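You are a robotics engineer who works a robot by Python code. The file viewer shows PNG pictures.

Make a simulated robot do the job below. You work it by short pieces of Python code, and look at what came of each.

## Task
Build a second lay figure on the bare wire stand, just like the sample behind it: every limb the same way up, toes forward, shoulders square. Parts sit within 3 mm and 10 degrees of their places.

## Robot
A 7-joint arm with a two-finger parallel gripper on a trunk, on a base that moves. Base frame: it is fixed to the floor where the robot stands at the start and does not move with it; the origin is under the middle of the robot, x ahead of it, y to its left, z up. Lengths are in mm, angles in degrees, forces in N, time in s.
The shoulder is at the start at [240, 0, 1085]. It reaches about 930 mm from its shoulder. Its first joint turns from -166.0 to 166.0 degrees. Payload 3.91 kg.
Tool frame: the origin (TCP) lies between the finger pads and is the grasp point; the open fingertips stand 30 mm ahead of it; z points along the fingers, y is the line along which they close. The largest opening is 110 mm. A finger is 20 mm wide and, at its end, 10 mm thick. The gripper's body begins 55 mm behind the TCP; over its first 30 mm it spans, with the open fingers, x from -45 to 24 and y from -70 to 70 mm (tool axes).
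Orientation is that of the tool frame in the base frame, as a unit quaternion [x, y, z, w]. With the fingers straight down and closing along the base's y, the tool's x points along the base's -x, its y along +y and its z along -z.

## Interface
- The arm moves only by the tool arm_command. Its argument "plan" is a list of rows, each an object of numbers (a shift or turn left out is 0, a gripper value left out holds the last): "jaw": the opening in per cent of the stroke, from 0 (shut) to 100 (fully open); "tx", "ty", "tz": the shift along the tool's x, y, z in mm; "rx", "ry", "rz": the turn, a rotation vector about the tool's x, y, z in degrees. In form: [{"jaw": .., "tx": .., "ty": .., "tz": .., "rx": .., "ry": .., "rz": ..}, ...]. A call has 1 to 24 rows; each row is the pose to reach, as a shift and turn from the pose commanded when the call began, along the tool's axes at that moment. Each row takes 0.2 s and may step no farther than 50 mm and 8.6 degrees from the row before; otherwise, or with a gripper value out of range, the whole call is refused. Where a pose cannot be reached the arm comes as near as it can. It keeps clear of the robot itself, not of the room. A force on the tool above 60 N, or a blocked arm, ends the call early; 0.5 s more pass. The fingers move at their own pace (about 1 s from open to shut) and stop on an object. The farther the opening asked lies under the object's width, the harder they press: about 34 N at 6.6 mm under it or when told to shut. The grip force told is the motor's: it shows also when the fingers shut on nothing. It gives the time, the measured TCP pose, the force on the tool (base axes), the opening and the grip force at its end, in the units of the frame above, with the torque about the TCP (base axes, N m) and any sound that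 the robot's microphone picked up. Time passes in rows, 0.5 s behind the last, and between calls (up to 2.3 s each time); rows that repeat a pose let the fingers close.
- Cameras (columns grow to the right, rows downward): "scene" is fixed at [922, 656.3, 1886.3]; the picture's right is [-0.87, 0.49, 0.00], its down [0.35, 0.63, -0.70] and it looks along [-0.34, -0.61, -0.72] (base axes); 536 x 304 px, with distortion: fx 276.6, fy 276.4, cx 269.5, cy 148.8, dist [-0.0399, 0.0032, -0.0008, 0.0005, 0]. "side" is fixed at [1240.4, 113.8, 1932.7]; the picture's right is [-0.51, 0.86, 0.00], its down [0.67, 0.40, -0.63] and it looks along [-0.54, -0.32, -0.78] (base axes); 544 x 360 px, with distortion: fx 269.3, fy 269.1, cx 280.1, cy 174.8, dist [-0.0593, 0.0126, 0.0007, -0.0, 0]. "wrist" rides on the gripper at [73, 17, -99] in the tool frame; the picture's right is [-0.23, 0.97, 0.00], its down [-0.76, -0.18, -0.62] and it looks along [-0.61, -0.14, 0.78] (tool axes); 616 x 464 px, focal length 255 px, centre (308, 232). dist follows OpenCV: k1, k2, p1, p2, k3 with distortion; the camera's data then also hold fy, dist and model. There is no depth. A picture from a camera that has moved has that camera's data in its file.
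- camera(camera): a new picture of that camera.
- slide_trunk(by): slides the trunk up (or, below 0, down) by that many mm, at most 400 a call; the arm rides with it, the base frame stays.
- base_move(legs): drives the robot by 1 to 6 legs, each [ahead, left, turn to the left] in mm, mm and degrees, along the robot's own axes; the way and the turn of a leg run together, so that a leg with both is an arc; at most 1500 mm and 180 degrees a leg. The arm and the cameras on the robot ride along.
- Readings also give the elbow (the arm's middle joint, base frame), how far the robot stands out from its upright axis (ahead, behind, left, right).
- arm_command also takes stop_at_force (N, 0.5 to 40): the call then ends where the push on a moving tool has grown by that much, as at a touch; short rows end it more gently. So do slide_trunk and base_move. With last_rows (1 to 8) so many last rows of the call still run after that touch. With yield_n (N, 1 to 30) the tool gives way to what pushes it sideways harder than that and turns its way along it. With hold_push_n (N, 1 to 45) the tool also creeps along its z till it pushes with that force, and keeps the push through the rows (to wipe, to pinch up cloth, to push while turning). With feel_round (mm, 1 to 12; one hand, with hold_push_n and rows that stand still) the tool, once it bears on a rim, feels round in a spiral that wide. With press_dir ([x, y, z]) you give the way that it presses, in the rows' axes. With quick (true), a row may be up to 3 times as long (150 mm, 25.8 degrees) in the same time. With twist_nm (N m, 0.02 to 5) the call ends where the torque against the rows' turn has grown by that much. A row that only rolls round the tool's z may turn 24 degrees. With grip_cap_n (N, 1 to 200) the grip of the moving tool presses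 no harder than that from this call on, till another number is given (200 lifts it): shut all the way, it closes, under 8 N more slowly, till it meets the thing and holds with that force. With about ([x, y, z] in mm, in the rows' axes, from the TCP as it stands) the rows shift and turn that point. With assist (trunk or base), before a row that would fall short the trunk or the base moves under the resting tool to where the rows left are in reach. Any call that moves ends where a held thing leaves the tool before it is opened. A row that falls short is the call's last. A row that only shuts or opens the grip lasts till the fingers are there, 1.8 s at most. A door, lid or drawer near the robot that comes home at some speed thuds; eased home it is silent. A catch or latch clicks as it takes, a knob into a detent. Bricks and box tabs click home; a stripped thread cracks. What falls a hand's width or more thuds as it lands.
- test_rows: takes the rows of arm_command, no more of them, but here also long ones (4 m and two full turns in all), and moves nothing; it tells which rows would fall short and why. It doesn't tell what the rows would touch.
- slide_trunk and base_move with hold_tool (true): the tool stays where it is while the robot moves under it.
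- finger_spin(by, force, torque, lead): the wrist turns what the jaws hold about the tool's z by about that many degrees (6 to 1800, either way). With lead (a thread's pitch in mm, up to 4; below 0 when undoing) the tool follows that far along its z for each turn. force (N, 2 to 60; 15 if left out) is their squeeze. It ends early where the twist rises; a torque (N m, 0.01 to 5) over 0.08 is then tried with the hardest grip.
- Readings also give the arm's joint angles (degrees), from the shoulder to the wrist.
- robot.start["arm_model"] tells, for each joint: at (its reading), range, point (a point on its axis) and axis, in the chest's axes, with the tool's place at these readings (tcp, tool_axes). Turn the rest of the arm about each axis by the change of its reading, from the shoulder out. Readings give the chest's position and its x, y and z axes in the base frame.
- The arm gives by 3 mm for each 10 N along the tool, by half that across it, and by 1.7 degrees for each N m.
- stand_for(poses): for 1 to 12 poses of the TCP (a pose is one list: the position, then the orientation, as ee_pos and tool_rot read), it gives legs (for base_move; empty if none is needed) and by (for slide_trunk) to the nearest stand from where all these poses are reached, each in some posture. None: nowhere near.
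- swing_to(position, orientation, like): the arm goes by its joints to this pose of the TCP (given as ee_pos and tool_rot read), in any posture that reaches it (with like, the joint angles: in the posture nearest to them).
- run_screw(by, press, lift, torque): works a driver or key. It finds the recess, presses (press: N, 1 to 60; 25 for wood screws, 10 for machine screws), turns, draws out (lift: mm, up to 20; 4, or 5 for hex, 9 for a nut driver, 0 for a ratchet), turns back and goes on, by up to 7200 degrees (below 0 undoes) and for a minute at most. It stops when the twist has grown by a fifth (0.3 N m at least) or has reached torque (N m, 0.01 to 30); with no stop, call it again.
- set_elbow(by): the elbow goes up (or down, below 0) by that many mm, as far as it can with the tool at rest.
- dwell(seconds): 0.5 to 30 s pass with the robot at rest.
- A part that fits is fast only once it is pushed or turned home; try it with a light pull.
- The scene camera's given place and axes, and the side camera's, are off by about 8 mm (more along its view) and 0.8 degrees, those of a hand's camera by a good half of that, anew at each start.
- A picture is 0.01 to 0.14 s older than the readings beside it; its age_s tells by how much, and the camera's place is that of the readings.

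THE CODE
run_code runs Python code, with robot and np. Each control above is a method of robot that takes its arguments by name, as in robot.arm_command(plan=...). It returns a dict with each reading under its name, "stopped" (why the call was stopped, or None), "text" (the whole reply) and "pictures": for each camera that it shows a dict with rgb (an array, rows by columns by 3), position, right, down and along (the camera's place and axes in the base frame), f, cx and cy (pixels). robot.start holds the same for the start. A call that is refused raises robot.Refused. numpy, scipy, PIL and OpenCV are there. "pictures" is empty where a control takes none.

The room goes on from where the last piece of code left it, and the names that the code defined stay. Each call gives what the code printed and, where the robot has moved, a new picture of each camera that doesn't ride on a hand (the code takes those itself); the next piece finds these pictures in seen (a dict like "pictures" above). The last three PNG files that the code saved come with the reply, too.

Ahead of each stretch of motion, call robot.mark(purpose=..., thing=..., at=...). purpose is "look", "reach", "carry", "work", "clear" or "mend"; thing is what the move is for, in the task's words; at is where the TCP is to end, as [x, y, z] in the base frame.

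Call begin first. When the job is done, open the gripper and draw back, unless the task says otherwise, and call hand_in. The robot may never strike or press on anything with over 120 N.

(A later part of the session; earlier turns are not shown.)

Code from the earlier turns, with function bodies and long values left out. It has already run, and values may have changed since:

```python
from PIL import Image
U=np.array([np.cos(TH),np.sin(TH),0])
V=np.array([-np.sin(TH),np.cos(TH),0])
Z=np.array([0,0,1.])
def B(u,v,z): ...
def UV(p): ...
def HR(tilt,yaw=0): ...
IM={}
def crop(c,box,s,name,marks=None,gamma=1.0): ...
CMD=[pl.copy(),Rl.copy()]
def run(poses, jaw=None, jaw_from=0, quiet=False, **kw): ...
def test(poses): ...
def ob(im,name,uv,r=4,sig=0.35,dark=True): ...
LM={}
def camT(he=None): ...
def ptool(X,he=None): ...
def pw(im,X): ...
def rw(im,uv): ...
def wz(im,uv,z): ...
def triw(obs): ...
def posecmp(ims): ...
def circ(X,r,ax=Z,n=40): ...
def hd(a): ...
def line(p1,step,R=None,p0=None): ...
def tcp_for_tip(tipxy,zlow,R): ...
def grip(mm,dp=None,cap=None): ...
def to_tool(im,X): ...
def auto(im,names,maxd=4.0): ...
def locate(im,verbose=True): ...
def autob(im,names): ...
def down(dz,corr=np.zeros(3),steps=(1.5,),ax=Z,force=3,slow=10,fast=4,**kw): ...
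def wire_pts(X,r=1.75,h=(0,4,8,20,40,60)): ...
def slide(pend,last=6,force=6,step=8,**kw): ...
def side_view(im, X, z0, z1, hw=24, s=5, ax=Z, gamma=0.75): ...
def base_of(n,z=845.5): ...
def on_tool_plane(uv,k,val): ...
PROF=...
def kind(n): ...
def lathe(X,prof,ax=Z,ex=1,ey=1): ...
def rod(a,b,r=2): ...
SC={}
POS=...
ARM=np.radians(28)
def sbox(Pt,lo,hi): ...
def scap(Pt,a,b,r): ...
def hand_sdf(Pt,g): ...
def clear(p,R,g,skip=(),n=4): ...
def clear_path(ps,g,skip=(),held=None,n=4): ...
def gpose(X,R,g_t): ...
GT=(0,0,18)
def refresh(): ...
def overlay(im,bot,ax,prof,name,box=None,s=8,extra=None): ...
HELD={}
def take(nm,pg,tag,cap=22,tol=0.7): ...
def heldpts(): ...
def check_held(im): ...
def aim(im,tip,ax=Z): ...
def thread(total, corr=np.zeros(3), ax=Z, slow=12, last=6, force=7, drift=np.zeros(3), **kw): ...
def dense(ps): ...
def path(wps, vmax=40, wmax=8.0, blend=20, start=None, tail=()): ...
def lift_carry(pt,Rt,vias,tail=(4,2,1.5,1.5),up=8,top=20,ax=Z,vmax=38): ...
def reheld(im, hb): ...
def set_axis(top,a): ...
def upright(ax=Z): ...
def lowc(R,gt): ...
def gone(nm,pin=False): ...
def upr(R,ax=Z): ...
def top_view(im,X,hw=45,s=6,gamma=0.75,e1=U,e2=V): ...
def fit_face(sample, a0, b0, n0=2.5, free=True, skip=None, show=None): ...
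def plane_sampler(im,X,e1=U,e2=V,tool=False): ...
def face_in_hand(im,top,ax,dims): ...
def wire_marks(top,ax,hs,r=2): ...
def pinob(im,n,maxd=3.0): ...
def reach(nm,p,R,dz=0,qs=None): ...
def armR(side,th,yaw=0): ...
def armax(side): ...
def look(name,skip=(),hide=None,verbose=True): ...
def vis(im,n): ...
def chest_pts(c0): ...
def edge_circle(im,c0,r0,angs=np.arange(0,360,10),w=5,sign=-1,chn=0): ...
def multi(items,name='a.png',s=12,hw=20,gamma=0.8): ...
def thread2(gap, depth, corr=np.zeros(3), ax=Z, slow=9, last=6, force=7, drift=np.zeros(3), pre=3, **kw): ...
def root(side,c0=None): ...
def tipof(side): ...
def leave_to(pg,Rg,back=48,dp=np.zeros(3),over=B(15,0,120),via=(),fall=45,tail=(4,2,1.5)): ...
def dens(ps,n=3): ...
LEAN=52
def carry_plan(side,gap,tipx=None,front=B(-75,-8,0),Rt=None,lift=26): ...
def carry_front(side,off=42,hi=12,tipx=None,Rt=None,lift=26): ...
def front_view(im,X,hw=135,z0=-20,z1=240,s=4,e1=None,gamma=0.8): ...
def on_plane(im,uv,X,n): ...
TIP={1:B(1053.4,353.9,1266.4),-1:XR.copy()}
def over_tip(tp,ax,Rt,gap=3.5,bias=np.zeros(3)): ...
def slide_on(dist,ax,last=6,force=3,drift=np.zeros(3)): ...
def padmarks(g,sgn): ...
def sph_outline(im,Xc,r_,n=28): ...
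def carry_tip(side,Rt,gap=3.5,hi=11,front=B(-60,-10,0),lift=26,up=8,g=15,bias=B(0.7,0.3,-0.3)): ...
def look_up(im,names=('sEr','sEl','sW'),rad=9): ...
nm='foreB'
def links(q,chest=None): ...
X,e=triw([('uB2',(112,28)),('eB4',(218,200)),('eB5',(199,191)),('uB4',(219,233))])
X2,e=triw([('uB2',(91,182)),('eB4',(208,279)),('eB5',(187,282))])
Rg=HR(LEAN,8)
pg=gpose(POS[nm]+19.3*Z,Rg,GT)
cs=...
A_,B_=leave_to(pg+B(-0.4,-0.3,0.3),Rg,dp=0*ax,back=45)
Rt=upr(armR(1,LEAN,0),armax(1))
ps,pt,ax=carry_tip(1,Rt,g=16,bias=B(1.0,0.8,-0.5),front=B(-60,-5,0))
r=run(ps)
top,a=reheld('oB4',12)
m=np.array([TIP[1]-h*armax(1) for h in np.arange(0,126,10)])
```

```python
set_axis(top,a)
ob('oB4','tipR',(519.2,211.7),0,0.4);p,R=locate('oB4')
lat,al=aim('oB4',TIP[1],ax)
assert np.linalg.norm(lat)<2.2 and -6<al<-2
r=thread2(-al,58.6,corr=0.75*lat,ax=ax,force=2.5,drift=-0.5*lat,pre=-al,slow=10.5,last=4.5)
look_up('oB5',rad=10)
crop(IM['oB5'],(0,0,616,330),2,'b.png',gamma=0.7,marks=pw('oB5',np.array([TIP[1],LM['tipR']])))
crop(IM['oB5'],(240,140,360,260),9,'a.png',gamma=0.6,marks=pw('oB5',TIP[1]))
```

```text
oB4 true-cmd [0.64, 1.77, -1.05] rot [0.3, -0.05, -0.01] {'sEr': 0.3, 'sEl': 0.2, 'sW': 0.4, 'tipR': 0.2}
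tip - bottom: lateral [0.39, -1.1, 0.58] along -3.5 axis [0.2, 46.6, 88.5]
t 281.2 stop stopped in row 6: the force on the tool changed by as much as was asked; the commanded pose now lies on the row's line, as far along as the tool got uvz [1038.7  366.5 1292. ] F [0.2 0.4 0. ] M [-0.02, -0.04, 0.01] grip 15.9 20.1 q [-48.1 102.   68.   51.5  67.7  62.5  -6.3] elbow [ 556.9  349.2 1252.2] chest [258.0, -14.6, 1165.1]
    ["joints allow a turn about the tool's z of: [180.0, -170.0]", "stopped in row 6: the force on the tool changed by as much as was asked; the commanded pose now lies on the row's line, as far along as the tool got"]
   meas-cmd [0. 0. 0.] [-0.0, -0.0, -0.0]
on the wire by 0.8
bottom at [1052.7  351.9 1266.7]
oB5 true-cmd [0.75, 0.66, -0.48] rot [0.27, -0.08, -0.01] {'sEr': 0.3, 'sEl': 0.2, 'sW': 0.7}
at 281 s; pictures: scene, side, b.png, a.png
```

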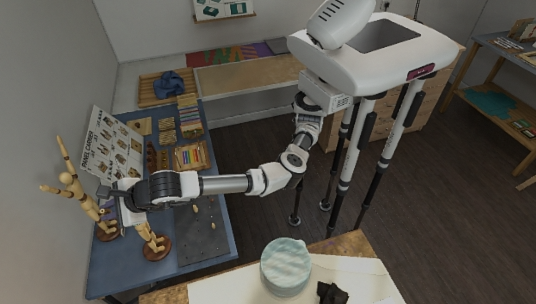

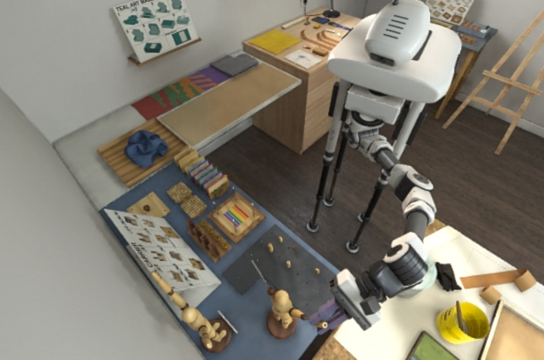

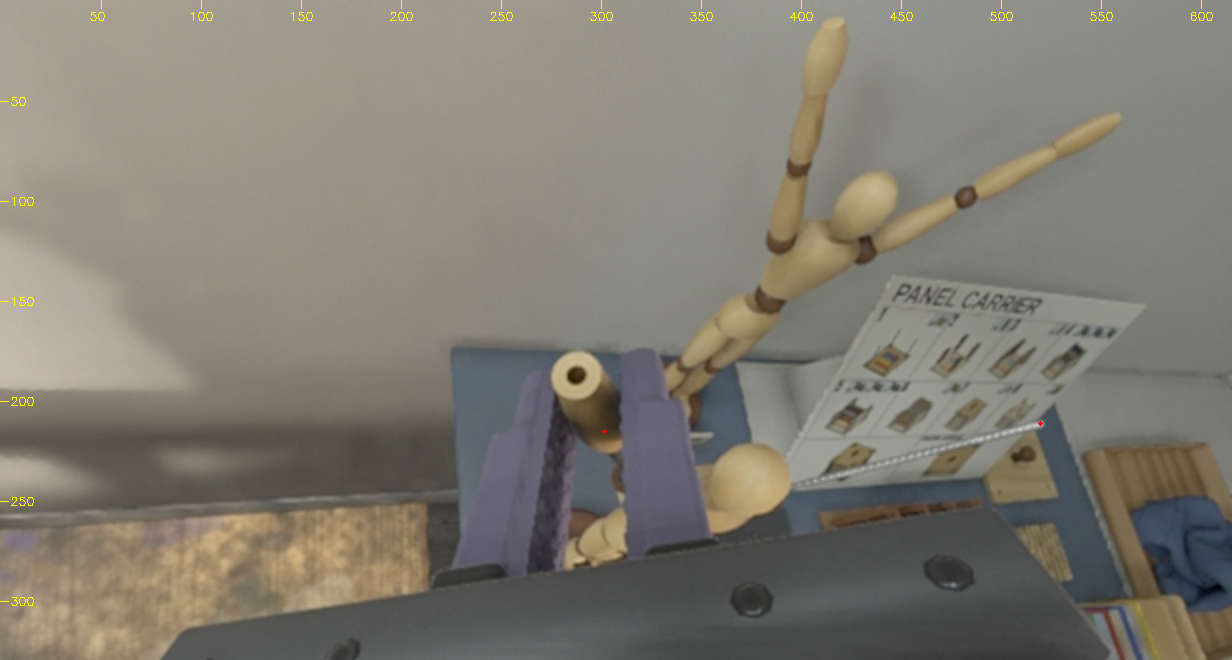

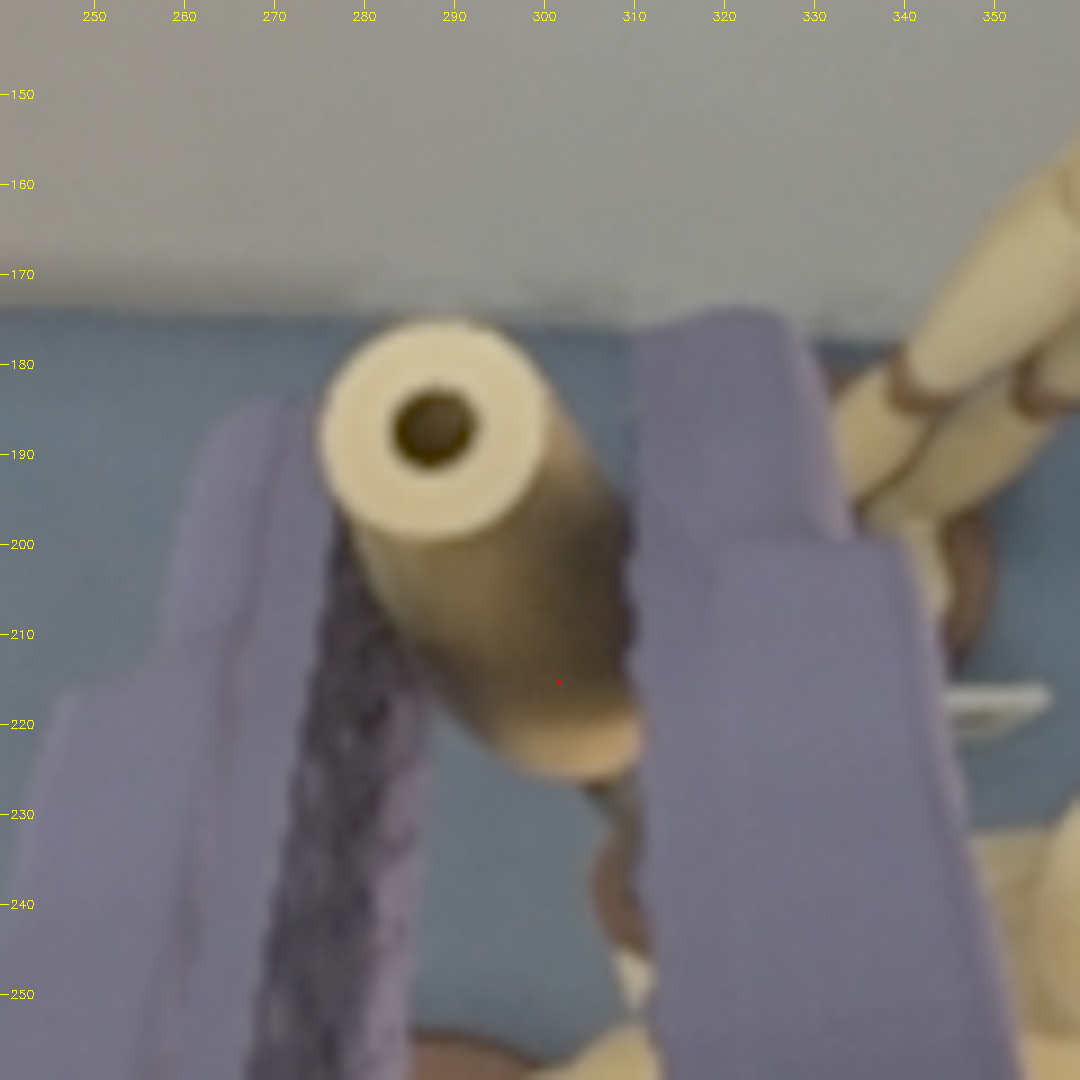

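```python
def wire_edges(im,X0,a,hs,r=2.0,tool=False):
    if tool: o=camT()[0];f=ptool
    else: o=rw(im,(308,232))[0];f=lambda X:pw(im,X)
    out=[]
    for h in hs:
        X=X0-a*h;n=np.cross(a,X-o);n/=np.linalg.norm(n);out+=[X+r*n,X-r*n]
    return f(np.array(out))
me=wire_edges('oB5',HELD['bot'],HELD['ax'],np.arange(0,60,5),tool=True)
mw=wire_edges('oB5',TIP[1],ax,np.arange(0,60,5))
multi([('oB5',(305,230),me),('oB5',(305,230),np.vstack([mw,sph_outline('oB5',root(1)+60.4*ax,7.8)])),('oB5',pw('oB5',LM['tipR']),pw('oB5',LM['tipR'])),('oB4',(305,230),np.vstack([wire_edges('oB4',TIP[1],ax,np.arange(0,60,5)),sph_outline('oB4',root(1)+60.4*ax,7.8)]))],s=16,hw=18,gamma=0.6)
lat,al=aim('oB5',TIP[1],ax);check_held('oB5')
```

```text
tip - bottom: lateral [-0.03, 0.82, -0.44] along 0.8 axis [0.1, 46.6, 88.5]
held bore moved px [0.01, 0.0]
at 281 s; pictures: a.png
```

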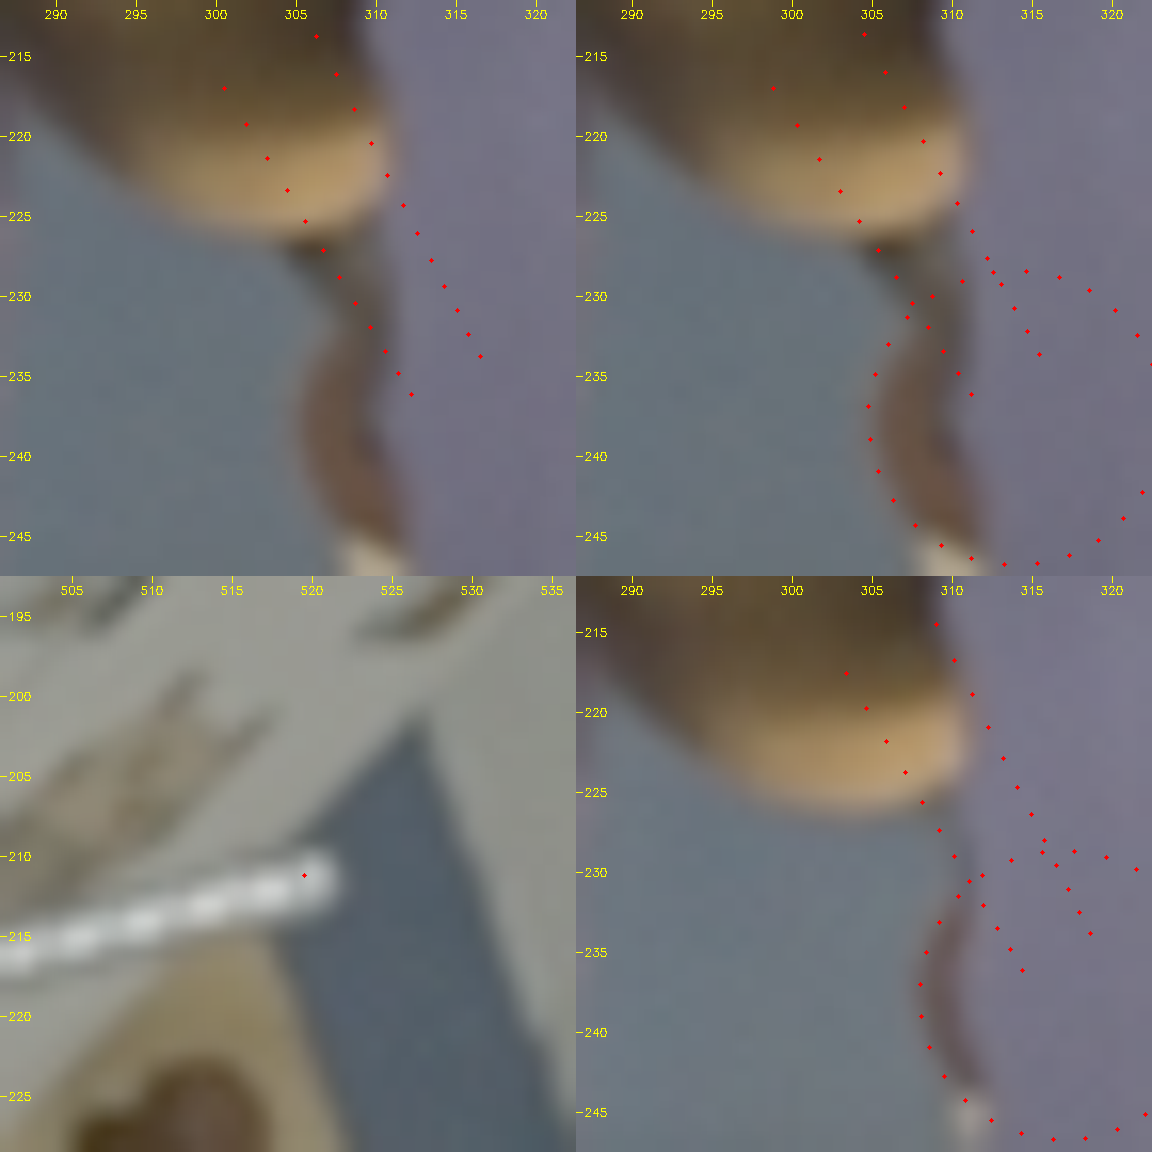

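```python
e2=np.cos(ARM)*V-np.sin(ARM)*Z
robot.mark(purpose='carry',thing='left forearm onto its wire',at=(root(1)+67*ax-Rt@HELD['bot']).round(0).tolist())
r=thread2(0.0,57.8,corr=1.4*e2+1.5*ax-0.0*U,ax=ax,force=2.5,pre=0,slow=10.5,last=4.5,drift=-1.5*ax)
look_up('oB6',rad=10)
crop(IM['oB6'],(0,0,616,330),2,'b.png',gamma=0.7,marks=pw('oB6',np.array([TIP[1],LM['tipR']])))
crop(IM['oB6'],(240,140,360,260),9,'a.png',gamma=0.6,marks=pw('oB6',TIP[1]))
```

```text
t 282.4 stop stopped in row 4: the force on the tool changed by as much as was asked; the commanded pose now lies on the row's line, as far along as the tool got uvz [1039.2  367.2 1290.3] F [ 0.1  0.5 -0.5] M [0.0, -0.03, 0.01] grip 15.9 19.6 q [-48.1 101.9  67.9  51.2  67.5  62.7  -6.3] elbow [ 556.2  350.5 1250.2] chest [257.9, -14.6, 1165.1]
    ["joints allow a turn about the tool's z of: [180.0, -170.0]", "stopped in row 4: the force on the tool changed by as much as was asked; the commanded pose now lies on the row's line, as far along as the tool got"]
   meas-cmd [0. 0. 0.] [0.0, -0.0, -0.0]
on the wire by 1.2
bottom at [1052.7  353.3 1266.3]
oB6 true-cmd [0.48, 0.18, -0.81] rot [-0.12, 0.06, -0.01] {'sEr': 0.1, 'sEl': 0.2, 'sW': 0.5}
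at 282 s; pictures: scene, side, b.png, a.png
```

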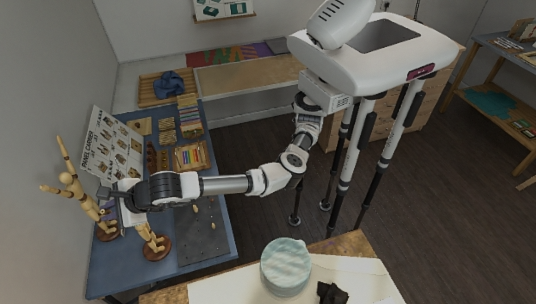

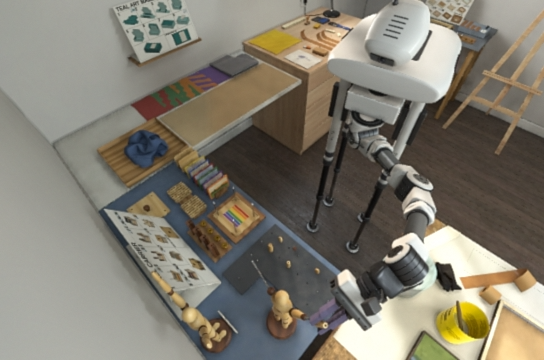

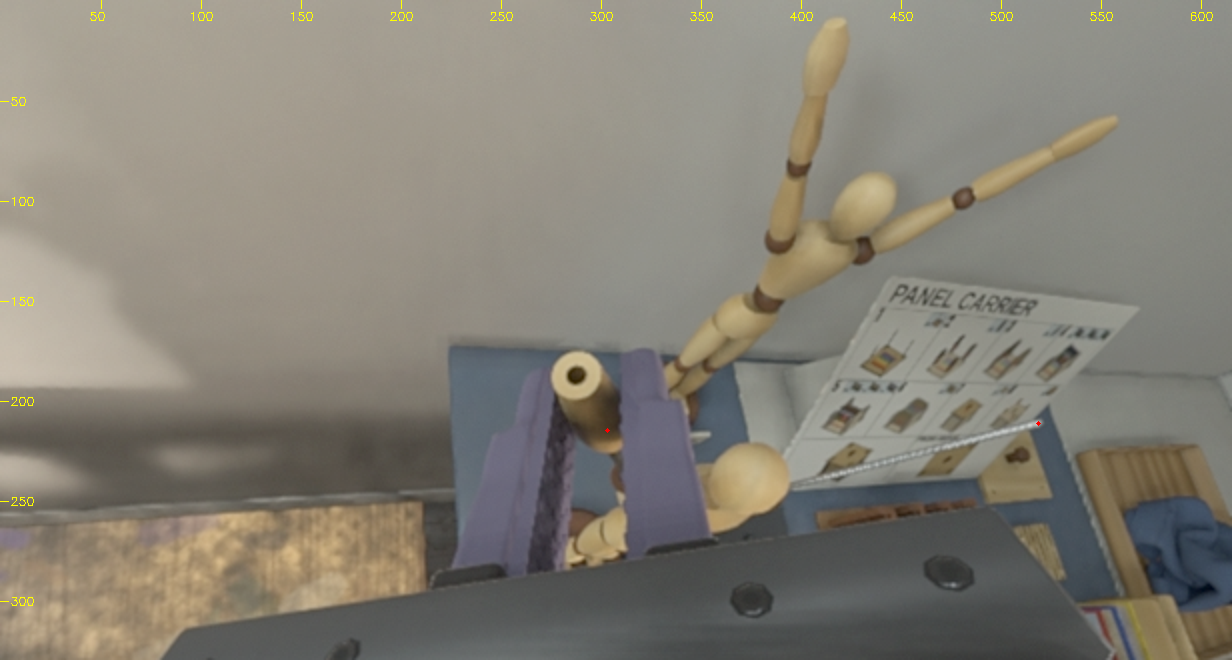

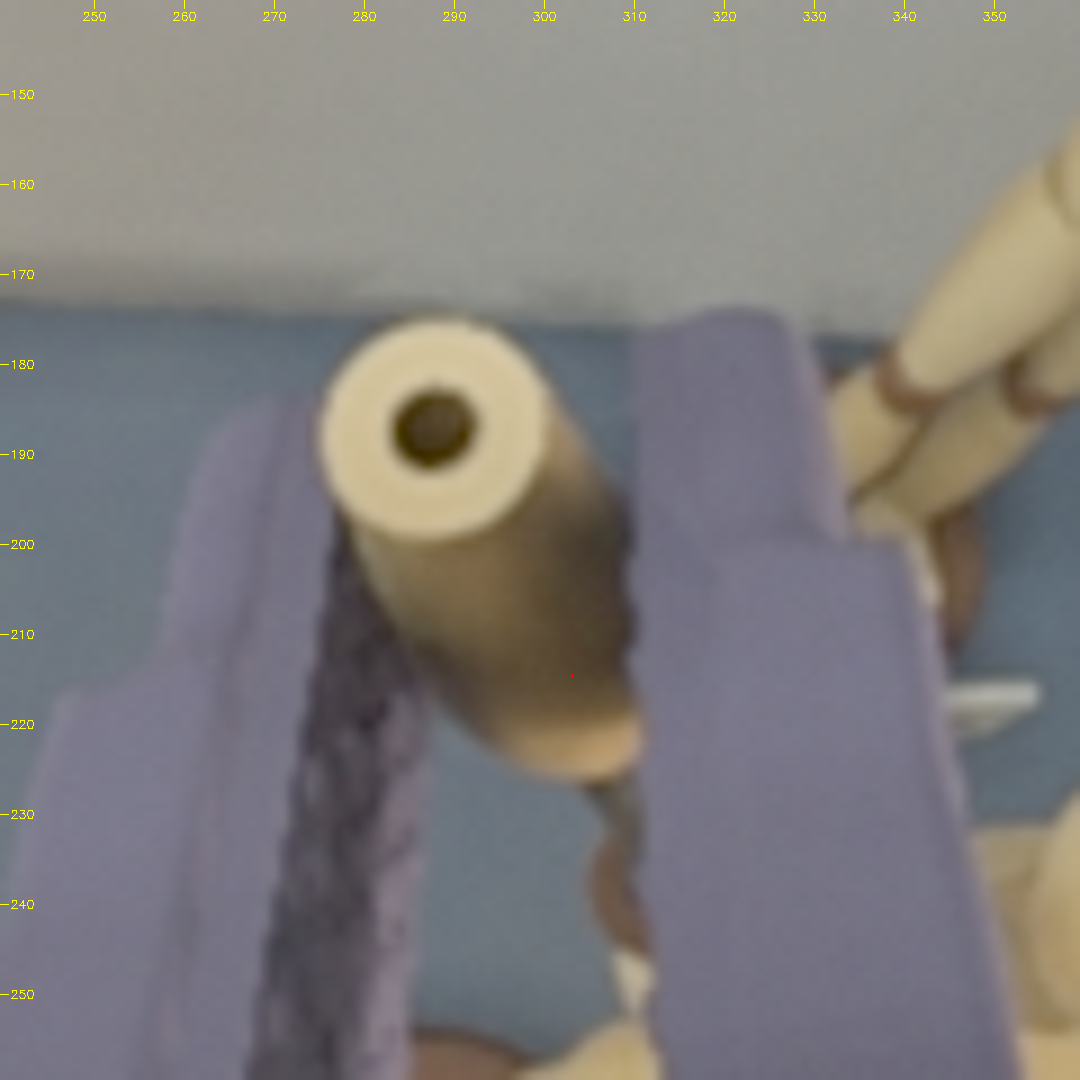

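```python
lat,al=aim('oB6',TIP[1],ax);check_held('oB6');print(HELD['bot'],HELD['ax'])
def outline_tool(bot,a,prof,step=3):
    pr=np.array(prof,float);hs=np.arange(0,pr[-1,0]+.1,step);o=camT()[0];out=[]
    for h in hs:
        X=bot+a*h;r_=np.interp(h,pr[:,0],pr[:,1]);n=np.cross(a,X-o);n/=np.linalg.norm(n);out+=[X+r_*n,X-r_*n]
    return ptool(np.vstack([out,circ(bot,pr[0,1],a,30),circ(bot+a*pr[-1,0],pr[-1,1],a,24)]))
me=wire_edges('oB6',HELD['bot'],HELD['ax'],np.arange(0,60,5),tool=True)
mw=wire_edges('oB6',TIP[1],ax,np.arange(0,60,5))
multi([('oB6',(300,215),np.vstack([me,outline_tool(HELD['bot'],HELD['ax'],PROF['fore'])])),('oB6',(300,215),np.vstack([mw,sph_outline('oB6',root(1)+60.4*ax,7.8)])),('oB4',(300,215),None),('oB6',pw('oB6',LM['tipR']),pw('oB6',LM['tipR']))],s=10,hw=32,gamma=0.6)
```

```text
tip - bottom: lateral [0.26, 0.01, -0.0] along 1.0 axis [0.2, 47.3, 88.1]
held bore moved px [0.01, -0.0]
[-14.5  -0.4  29. ] [ 0.8  0.  -0.6]
at 282 s; pictures: a.png
```

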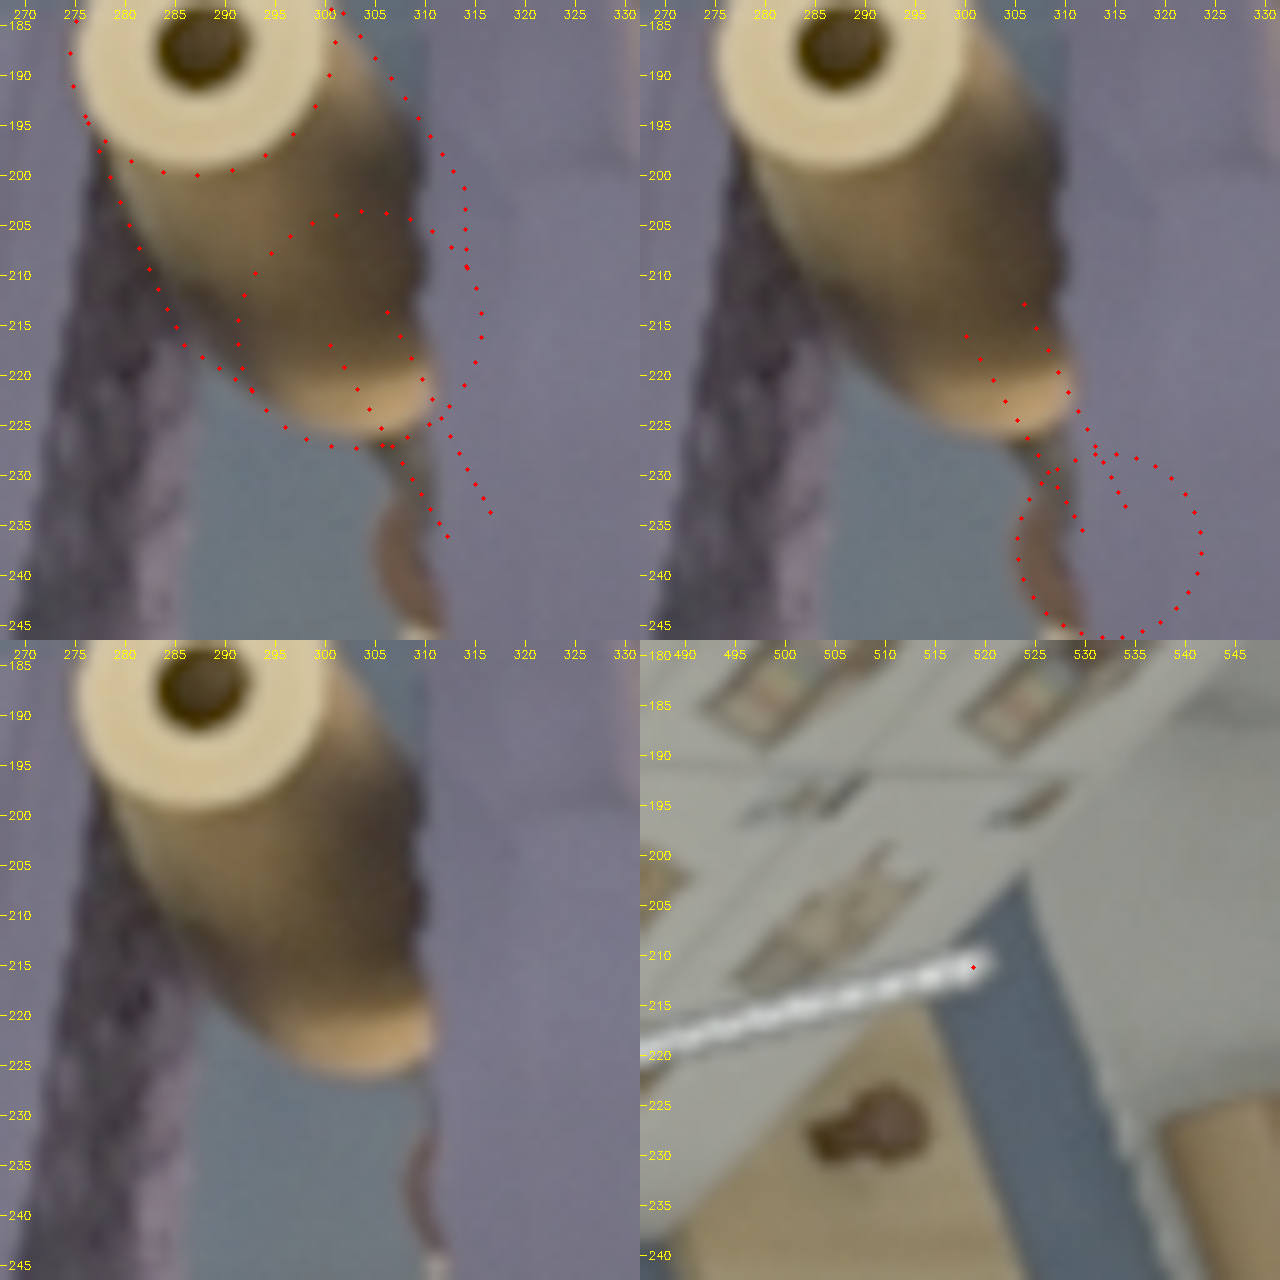

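```python
robot.mark(purpose='mend',thing='left forearm: lift off the wire tip and centre it',at=(CMD[0]+3.5*ax).round(0).tolist())
k=CMD[1].copy();p0=CMD[0].copy()
r=run([(p0+2.5*ax,k),(p0+4*ax+0.6*e2,k),(p0+3.2*ax+0.6*e2,k)])
look_up('oB7');check_held('oB7')
bot2=HELD['bot']+np.array([0.2,0.55,0.2]);a2=HELD['top']-bot2;a2/=np.linalg.norm(a2)
me=wire_edges('oB7',bot2,CMD[1].T@ax,np.arange(0,60,5),tool=True)
mw=wire_edges('oB7',TIP[1],ax,np.arange(0,60,5))
multi([('oB7',(302,220),np.vstack([me,outline_tool(bot2,a2,PROF['fore'])])),('oB7',(302,220),np.vstack([mw,sph_outline('oB7',root(1)+60.4*ax,7.8)]))],s=12,hw=28,gamma=0.6)
lat,al=aim('oB7',TIP[1],ax)
```

```text
t 283.1 stop None uvz [1039.8  368.8 1293.5] F [0.8 1.  0.2] M [0.03, -0.01, -0.03] grip 15.9 19.4 q [-47.7 102.1  67.7  50.2  67.3  63.2  -5.8] elbow [ 558.4  345.1 1256.5] chest [258.0, -14.7, 1165.1]
    ["joints allow a turn about the tool's z of: [180.0, -170.0]"]
   meas-cmd [ 1.4 -0.5 -1. ] [-0.12, 0.19, -0.02]
oB7 true-cmd [0.93, -0.26, -0.85] rot [-0.08, 0.12, 0.01] {'sEr': 0.3, 'sEl': 0.1, 'sW': 0.4}
held bore moved px [0.01, -0.0]
tip - bottom: lateral [-0.16, -0.22, 0.12] along -2.0 axis [0.3, 47.2, 88.1]
at 283 s; pictures: scene, side, a.png
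```

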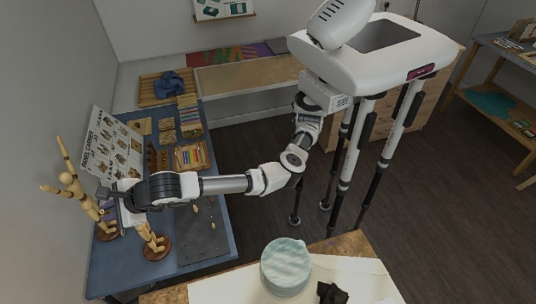

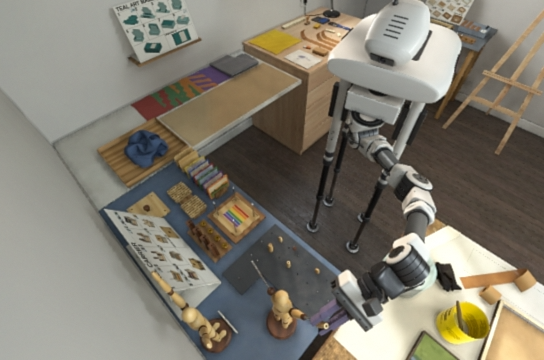

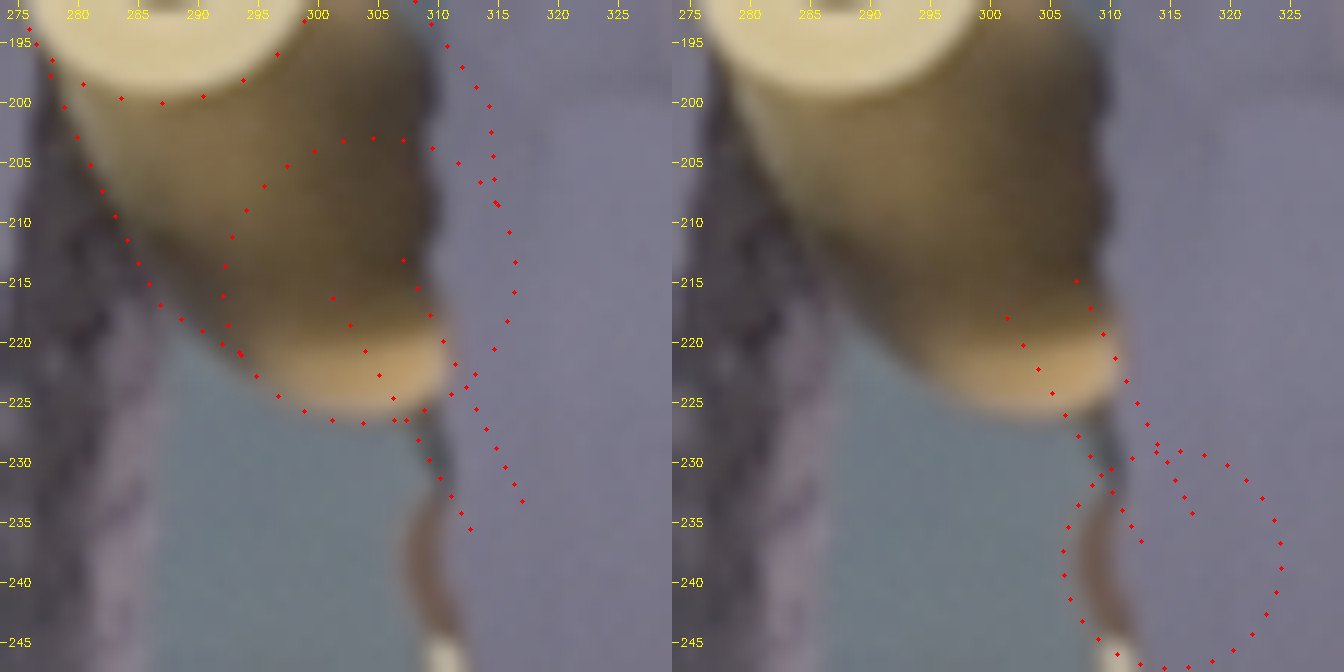

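```python
HELD['bot']=bot2;HELD['ax']=a2
robot.mark(purpose='carry',thing='left forearm onto its wire',at=(root(1)+67*ax-Rt@HELD['bot']).round(0).tolist())
r=thread2(2.2,58.6,corr=-0.25*U,ax=ax,force=3,pre=2.2,slow=10.5,last=4.5)
look_up('oB8',rad=10)
crop(IM['oB8'],(0,0,616,330),2,'b.png',gamma=0.7,marks=pw('oB8',np.array([TIP[1],LM['tipR']])))
crop(IM['oB8'],(240,140,360,260),9,'a.png',gamma=0.6,marks=pw('oB8',TIP[1]))
```

```text
t 287.5 stop None uvz [1039.2  340.5 1240.1] F [ 0.1  0.1 -0.2] M [-0.01, -0.01, 0.01] grip 15.9 20.3 q [-52.   97.6  70.9  63.4  70.7  56.  -12.1] elbow [ 540.2  364.2 1224.8] chest [258.0, -14.7, 1165.1]
    ["joints allow a turn about the tool's z of: [180.0, -180.0]"]
   meas-cmd [ 1.1 -0.2 -0.7] [-0.05, 0.04, 0.06]
bottom at [1052.7  326.3 1215.5]
oB8 true-cmd [0.61, -0.15, -0.86] rot [-0.06, 0.07, 0.08] {'sEr': 0.2, 'sEl': 0.0, 'sW': 0.1}
at 288 s; pictures: scene, side, b.png, a.png
```

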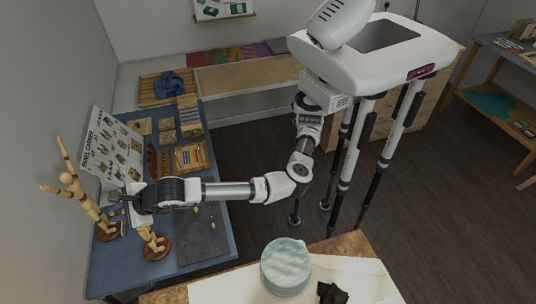

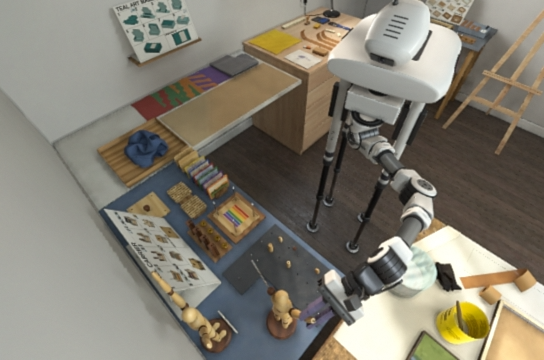

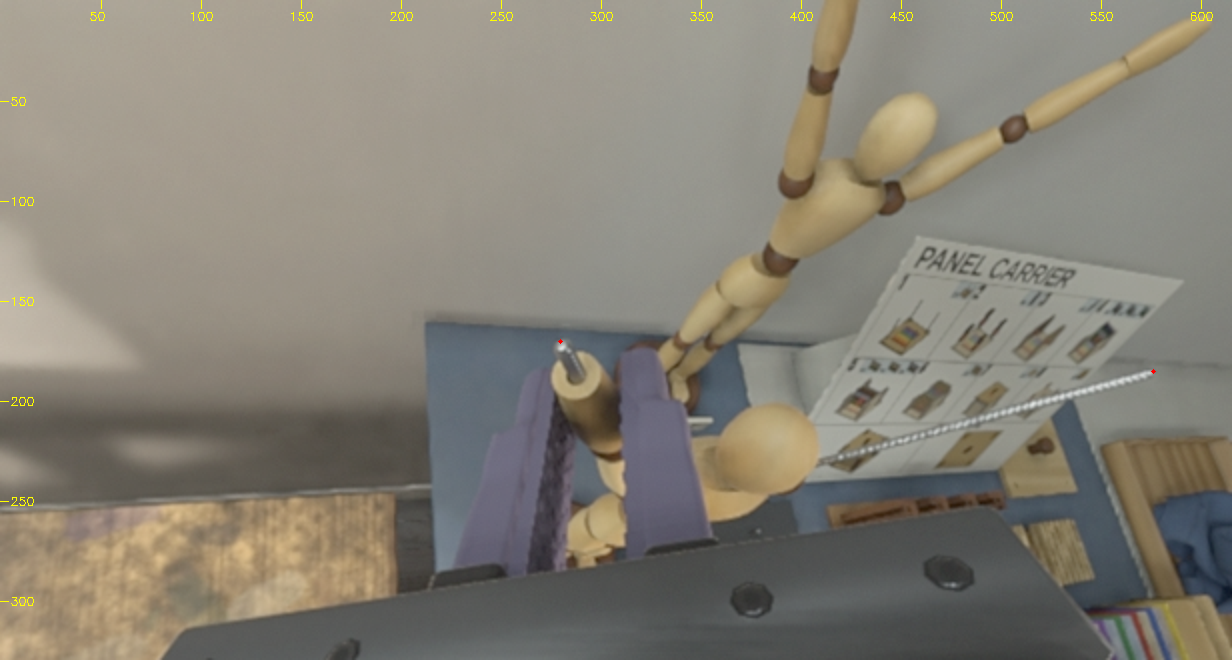

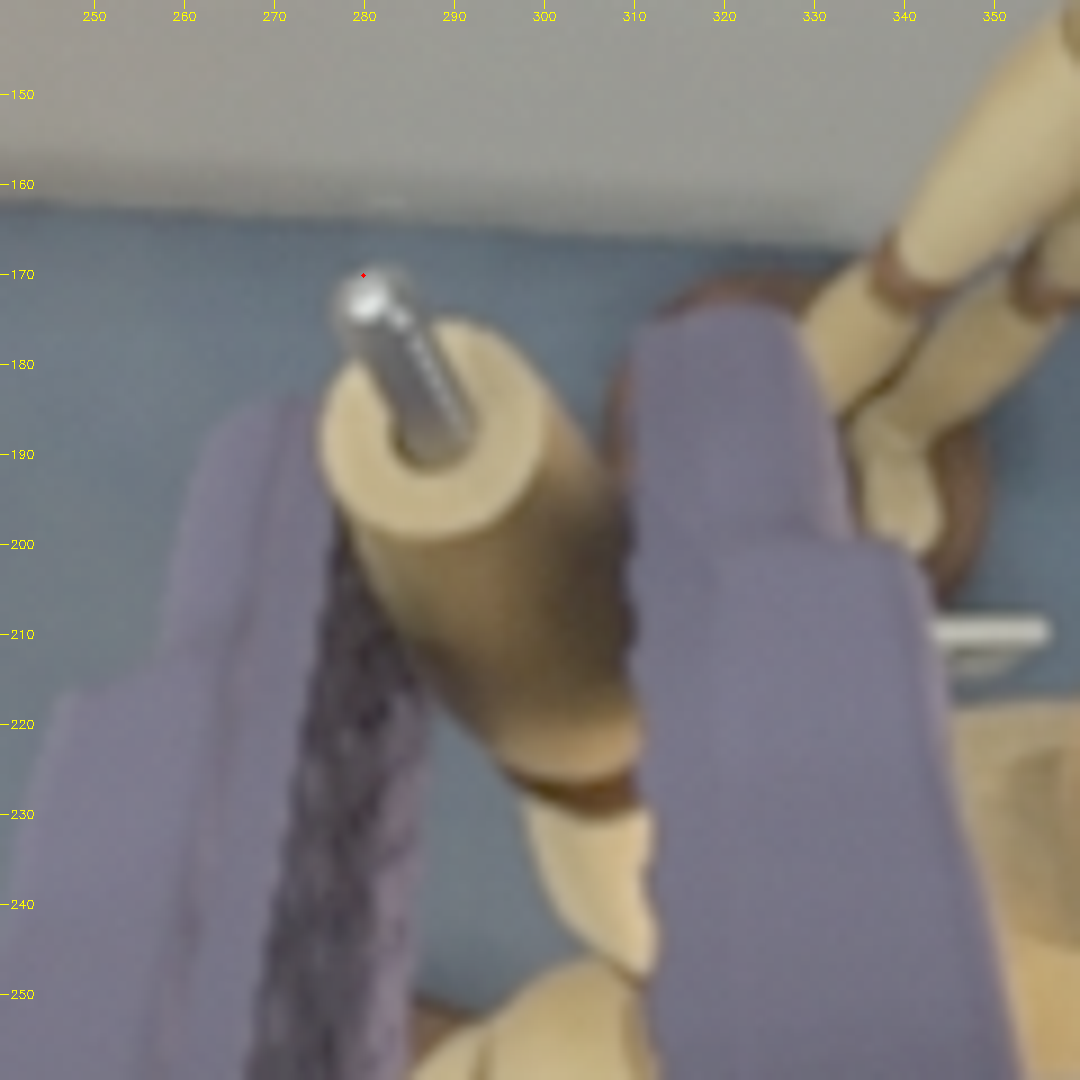

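```python
SC['foreL']=lathe(root(1)+66.8*armax(1),PROF['fore'],armax(1))
for n in ('handB','handA'):
    cand=[]
    LM[n]=POS[n]+25*Z
    for im in IM:
        if 'cp' not in IM[im]: continue
        uv=pw(im,LM[n]);o,_=rw(im,(308,232));d=LM[n]-o
        if 15<uv[0]<600 and 15<uv[1]<300 and vis(im,n) and d@rw(im,(308,232))[1]>0: cand.append((round(np.linalg.norm(d)),round(np.degrees(np.arccos(-d[2]/np.linalg.norm(d)))),round(np.degrees(np.arctan2(d@V,d@U))),im))
    cand.sort();print(n,cand[:16])
    its=[(im,pw(im,POS[n]+16*Z),pw(im,np.array([POS[n],POS[n]+30*Z]))) for _,_,_,im in cand[:12:2]]
    multi(its,name='a.png' if n=='handB' else 'b.png',s=6,hw=36,gamma=0.7)
```

```text
handB [(129, 13, -73, 'wa2'), (129, 13, -71, 'wa3'), (155, 34, 105, 'kB2'), (155, 34, 105, 'kB3'), (177, 50, 135, 'fB3'), (177, 50, 135, 'fB4'), (202, 41, 136, 'fB2'), (228, 47, 120, 'sA2'), (230, 47, 121, 'sA3'), (276, 33, 134, 'fB1'), (373, 43, -179, 'tB5'), (417, 38, -178, 'kA4'), (438, 35, -178, 'sA5'), (440, 35, -178, 'sA4'), (446, 35, -179, 'tB4')]
handA [(442, 39, -144, 'fB5'), (449, 49, -140, 'fB9'), (452, 45, -146, 'fA4'), (457, 48, -140, 'fB8'), (462, 44, -139, 'kB4'), (464, 45, -139, 'fB6'), (464, 47, -140, 'fB7'), (482, 42, -139, 'sB5'), (483, 41, -138, 'tA4'), (483, 42, -138, 'sB4'), (587, 36, 8, 'W0')]
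at 288 s; pictures: a.png, b.png
```

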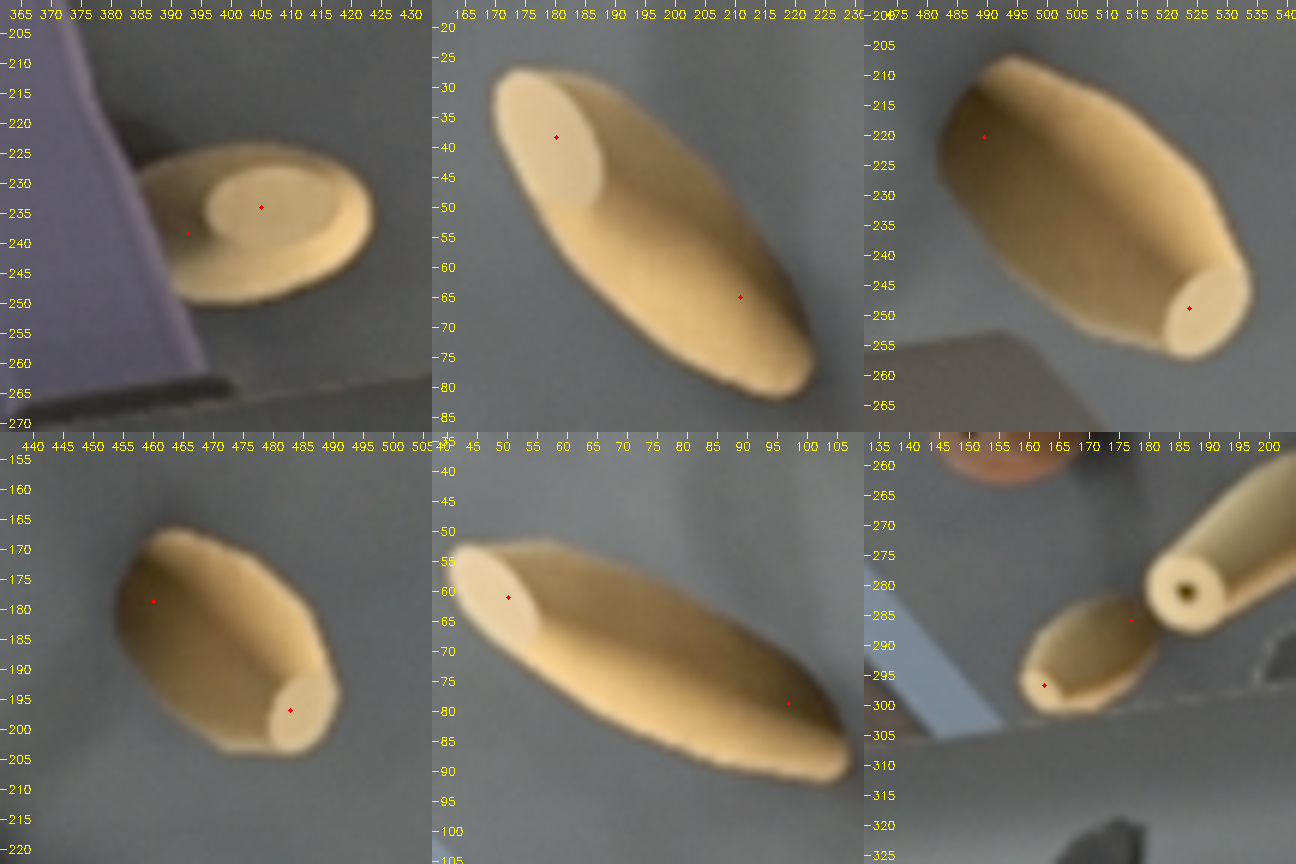

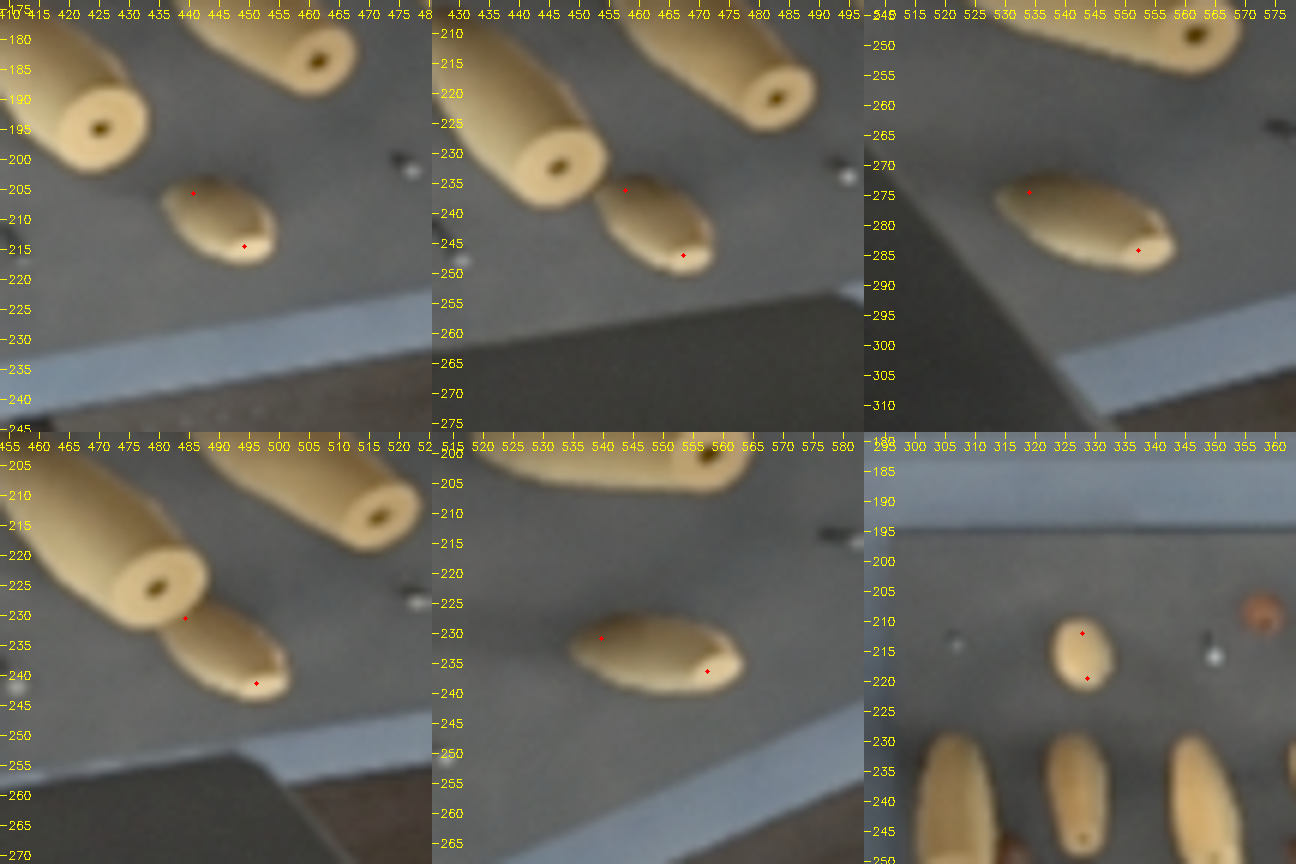

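```python
XB,e=triw([('wa2',(407.3,234.2)),('kB2',(179,38.7)),('fB3',(526.8,249.3)),('fB2',(485.3,197.3)),('sA3',(47.8,60.5))]);print(UV(XB),e)
XA=np.mean([wz(im,uv,XB[2]) for im,uv in (('fB5',(450.3,215)),('fA4',(468.3,247.3)),('kB4',(554.5,284.5)),('fB7',(497.8,241.7)),('tA4',(559.3,236.5)))],0);print(UV(XA))
tiles=[top_view(im,XB,hw=16,s=13) for im in ('wa2','kB2','fB3')]+[top_view(im,XA,hw=16,s=13) for im in ('fB5','kB4','tA4')]
Image.fromarray(np.vstack([np.hstack(tiles[:3]),np.hstack(tiles[3:])])).save('a.png')
tiles=[side_view(im,np.r_[XB[:2],846],-6,42,hw=20,s=10) for im in ('fB3','sA3','tB5')]
Image.fromarray(np.hstack(tiles)).save('b.png')
```

```text
[822.6 231.4 877.1] [0.05, 0.15, 0.21, 0.22, 0.35]
[822.5  31.1 877.1]
at 288 s; pictures: a.png, b.png
```

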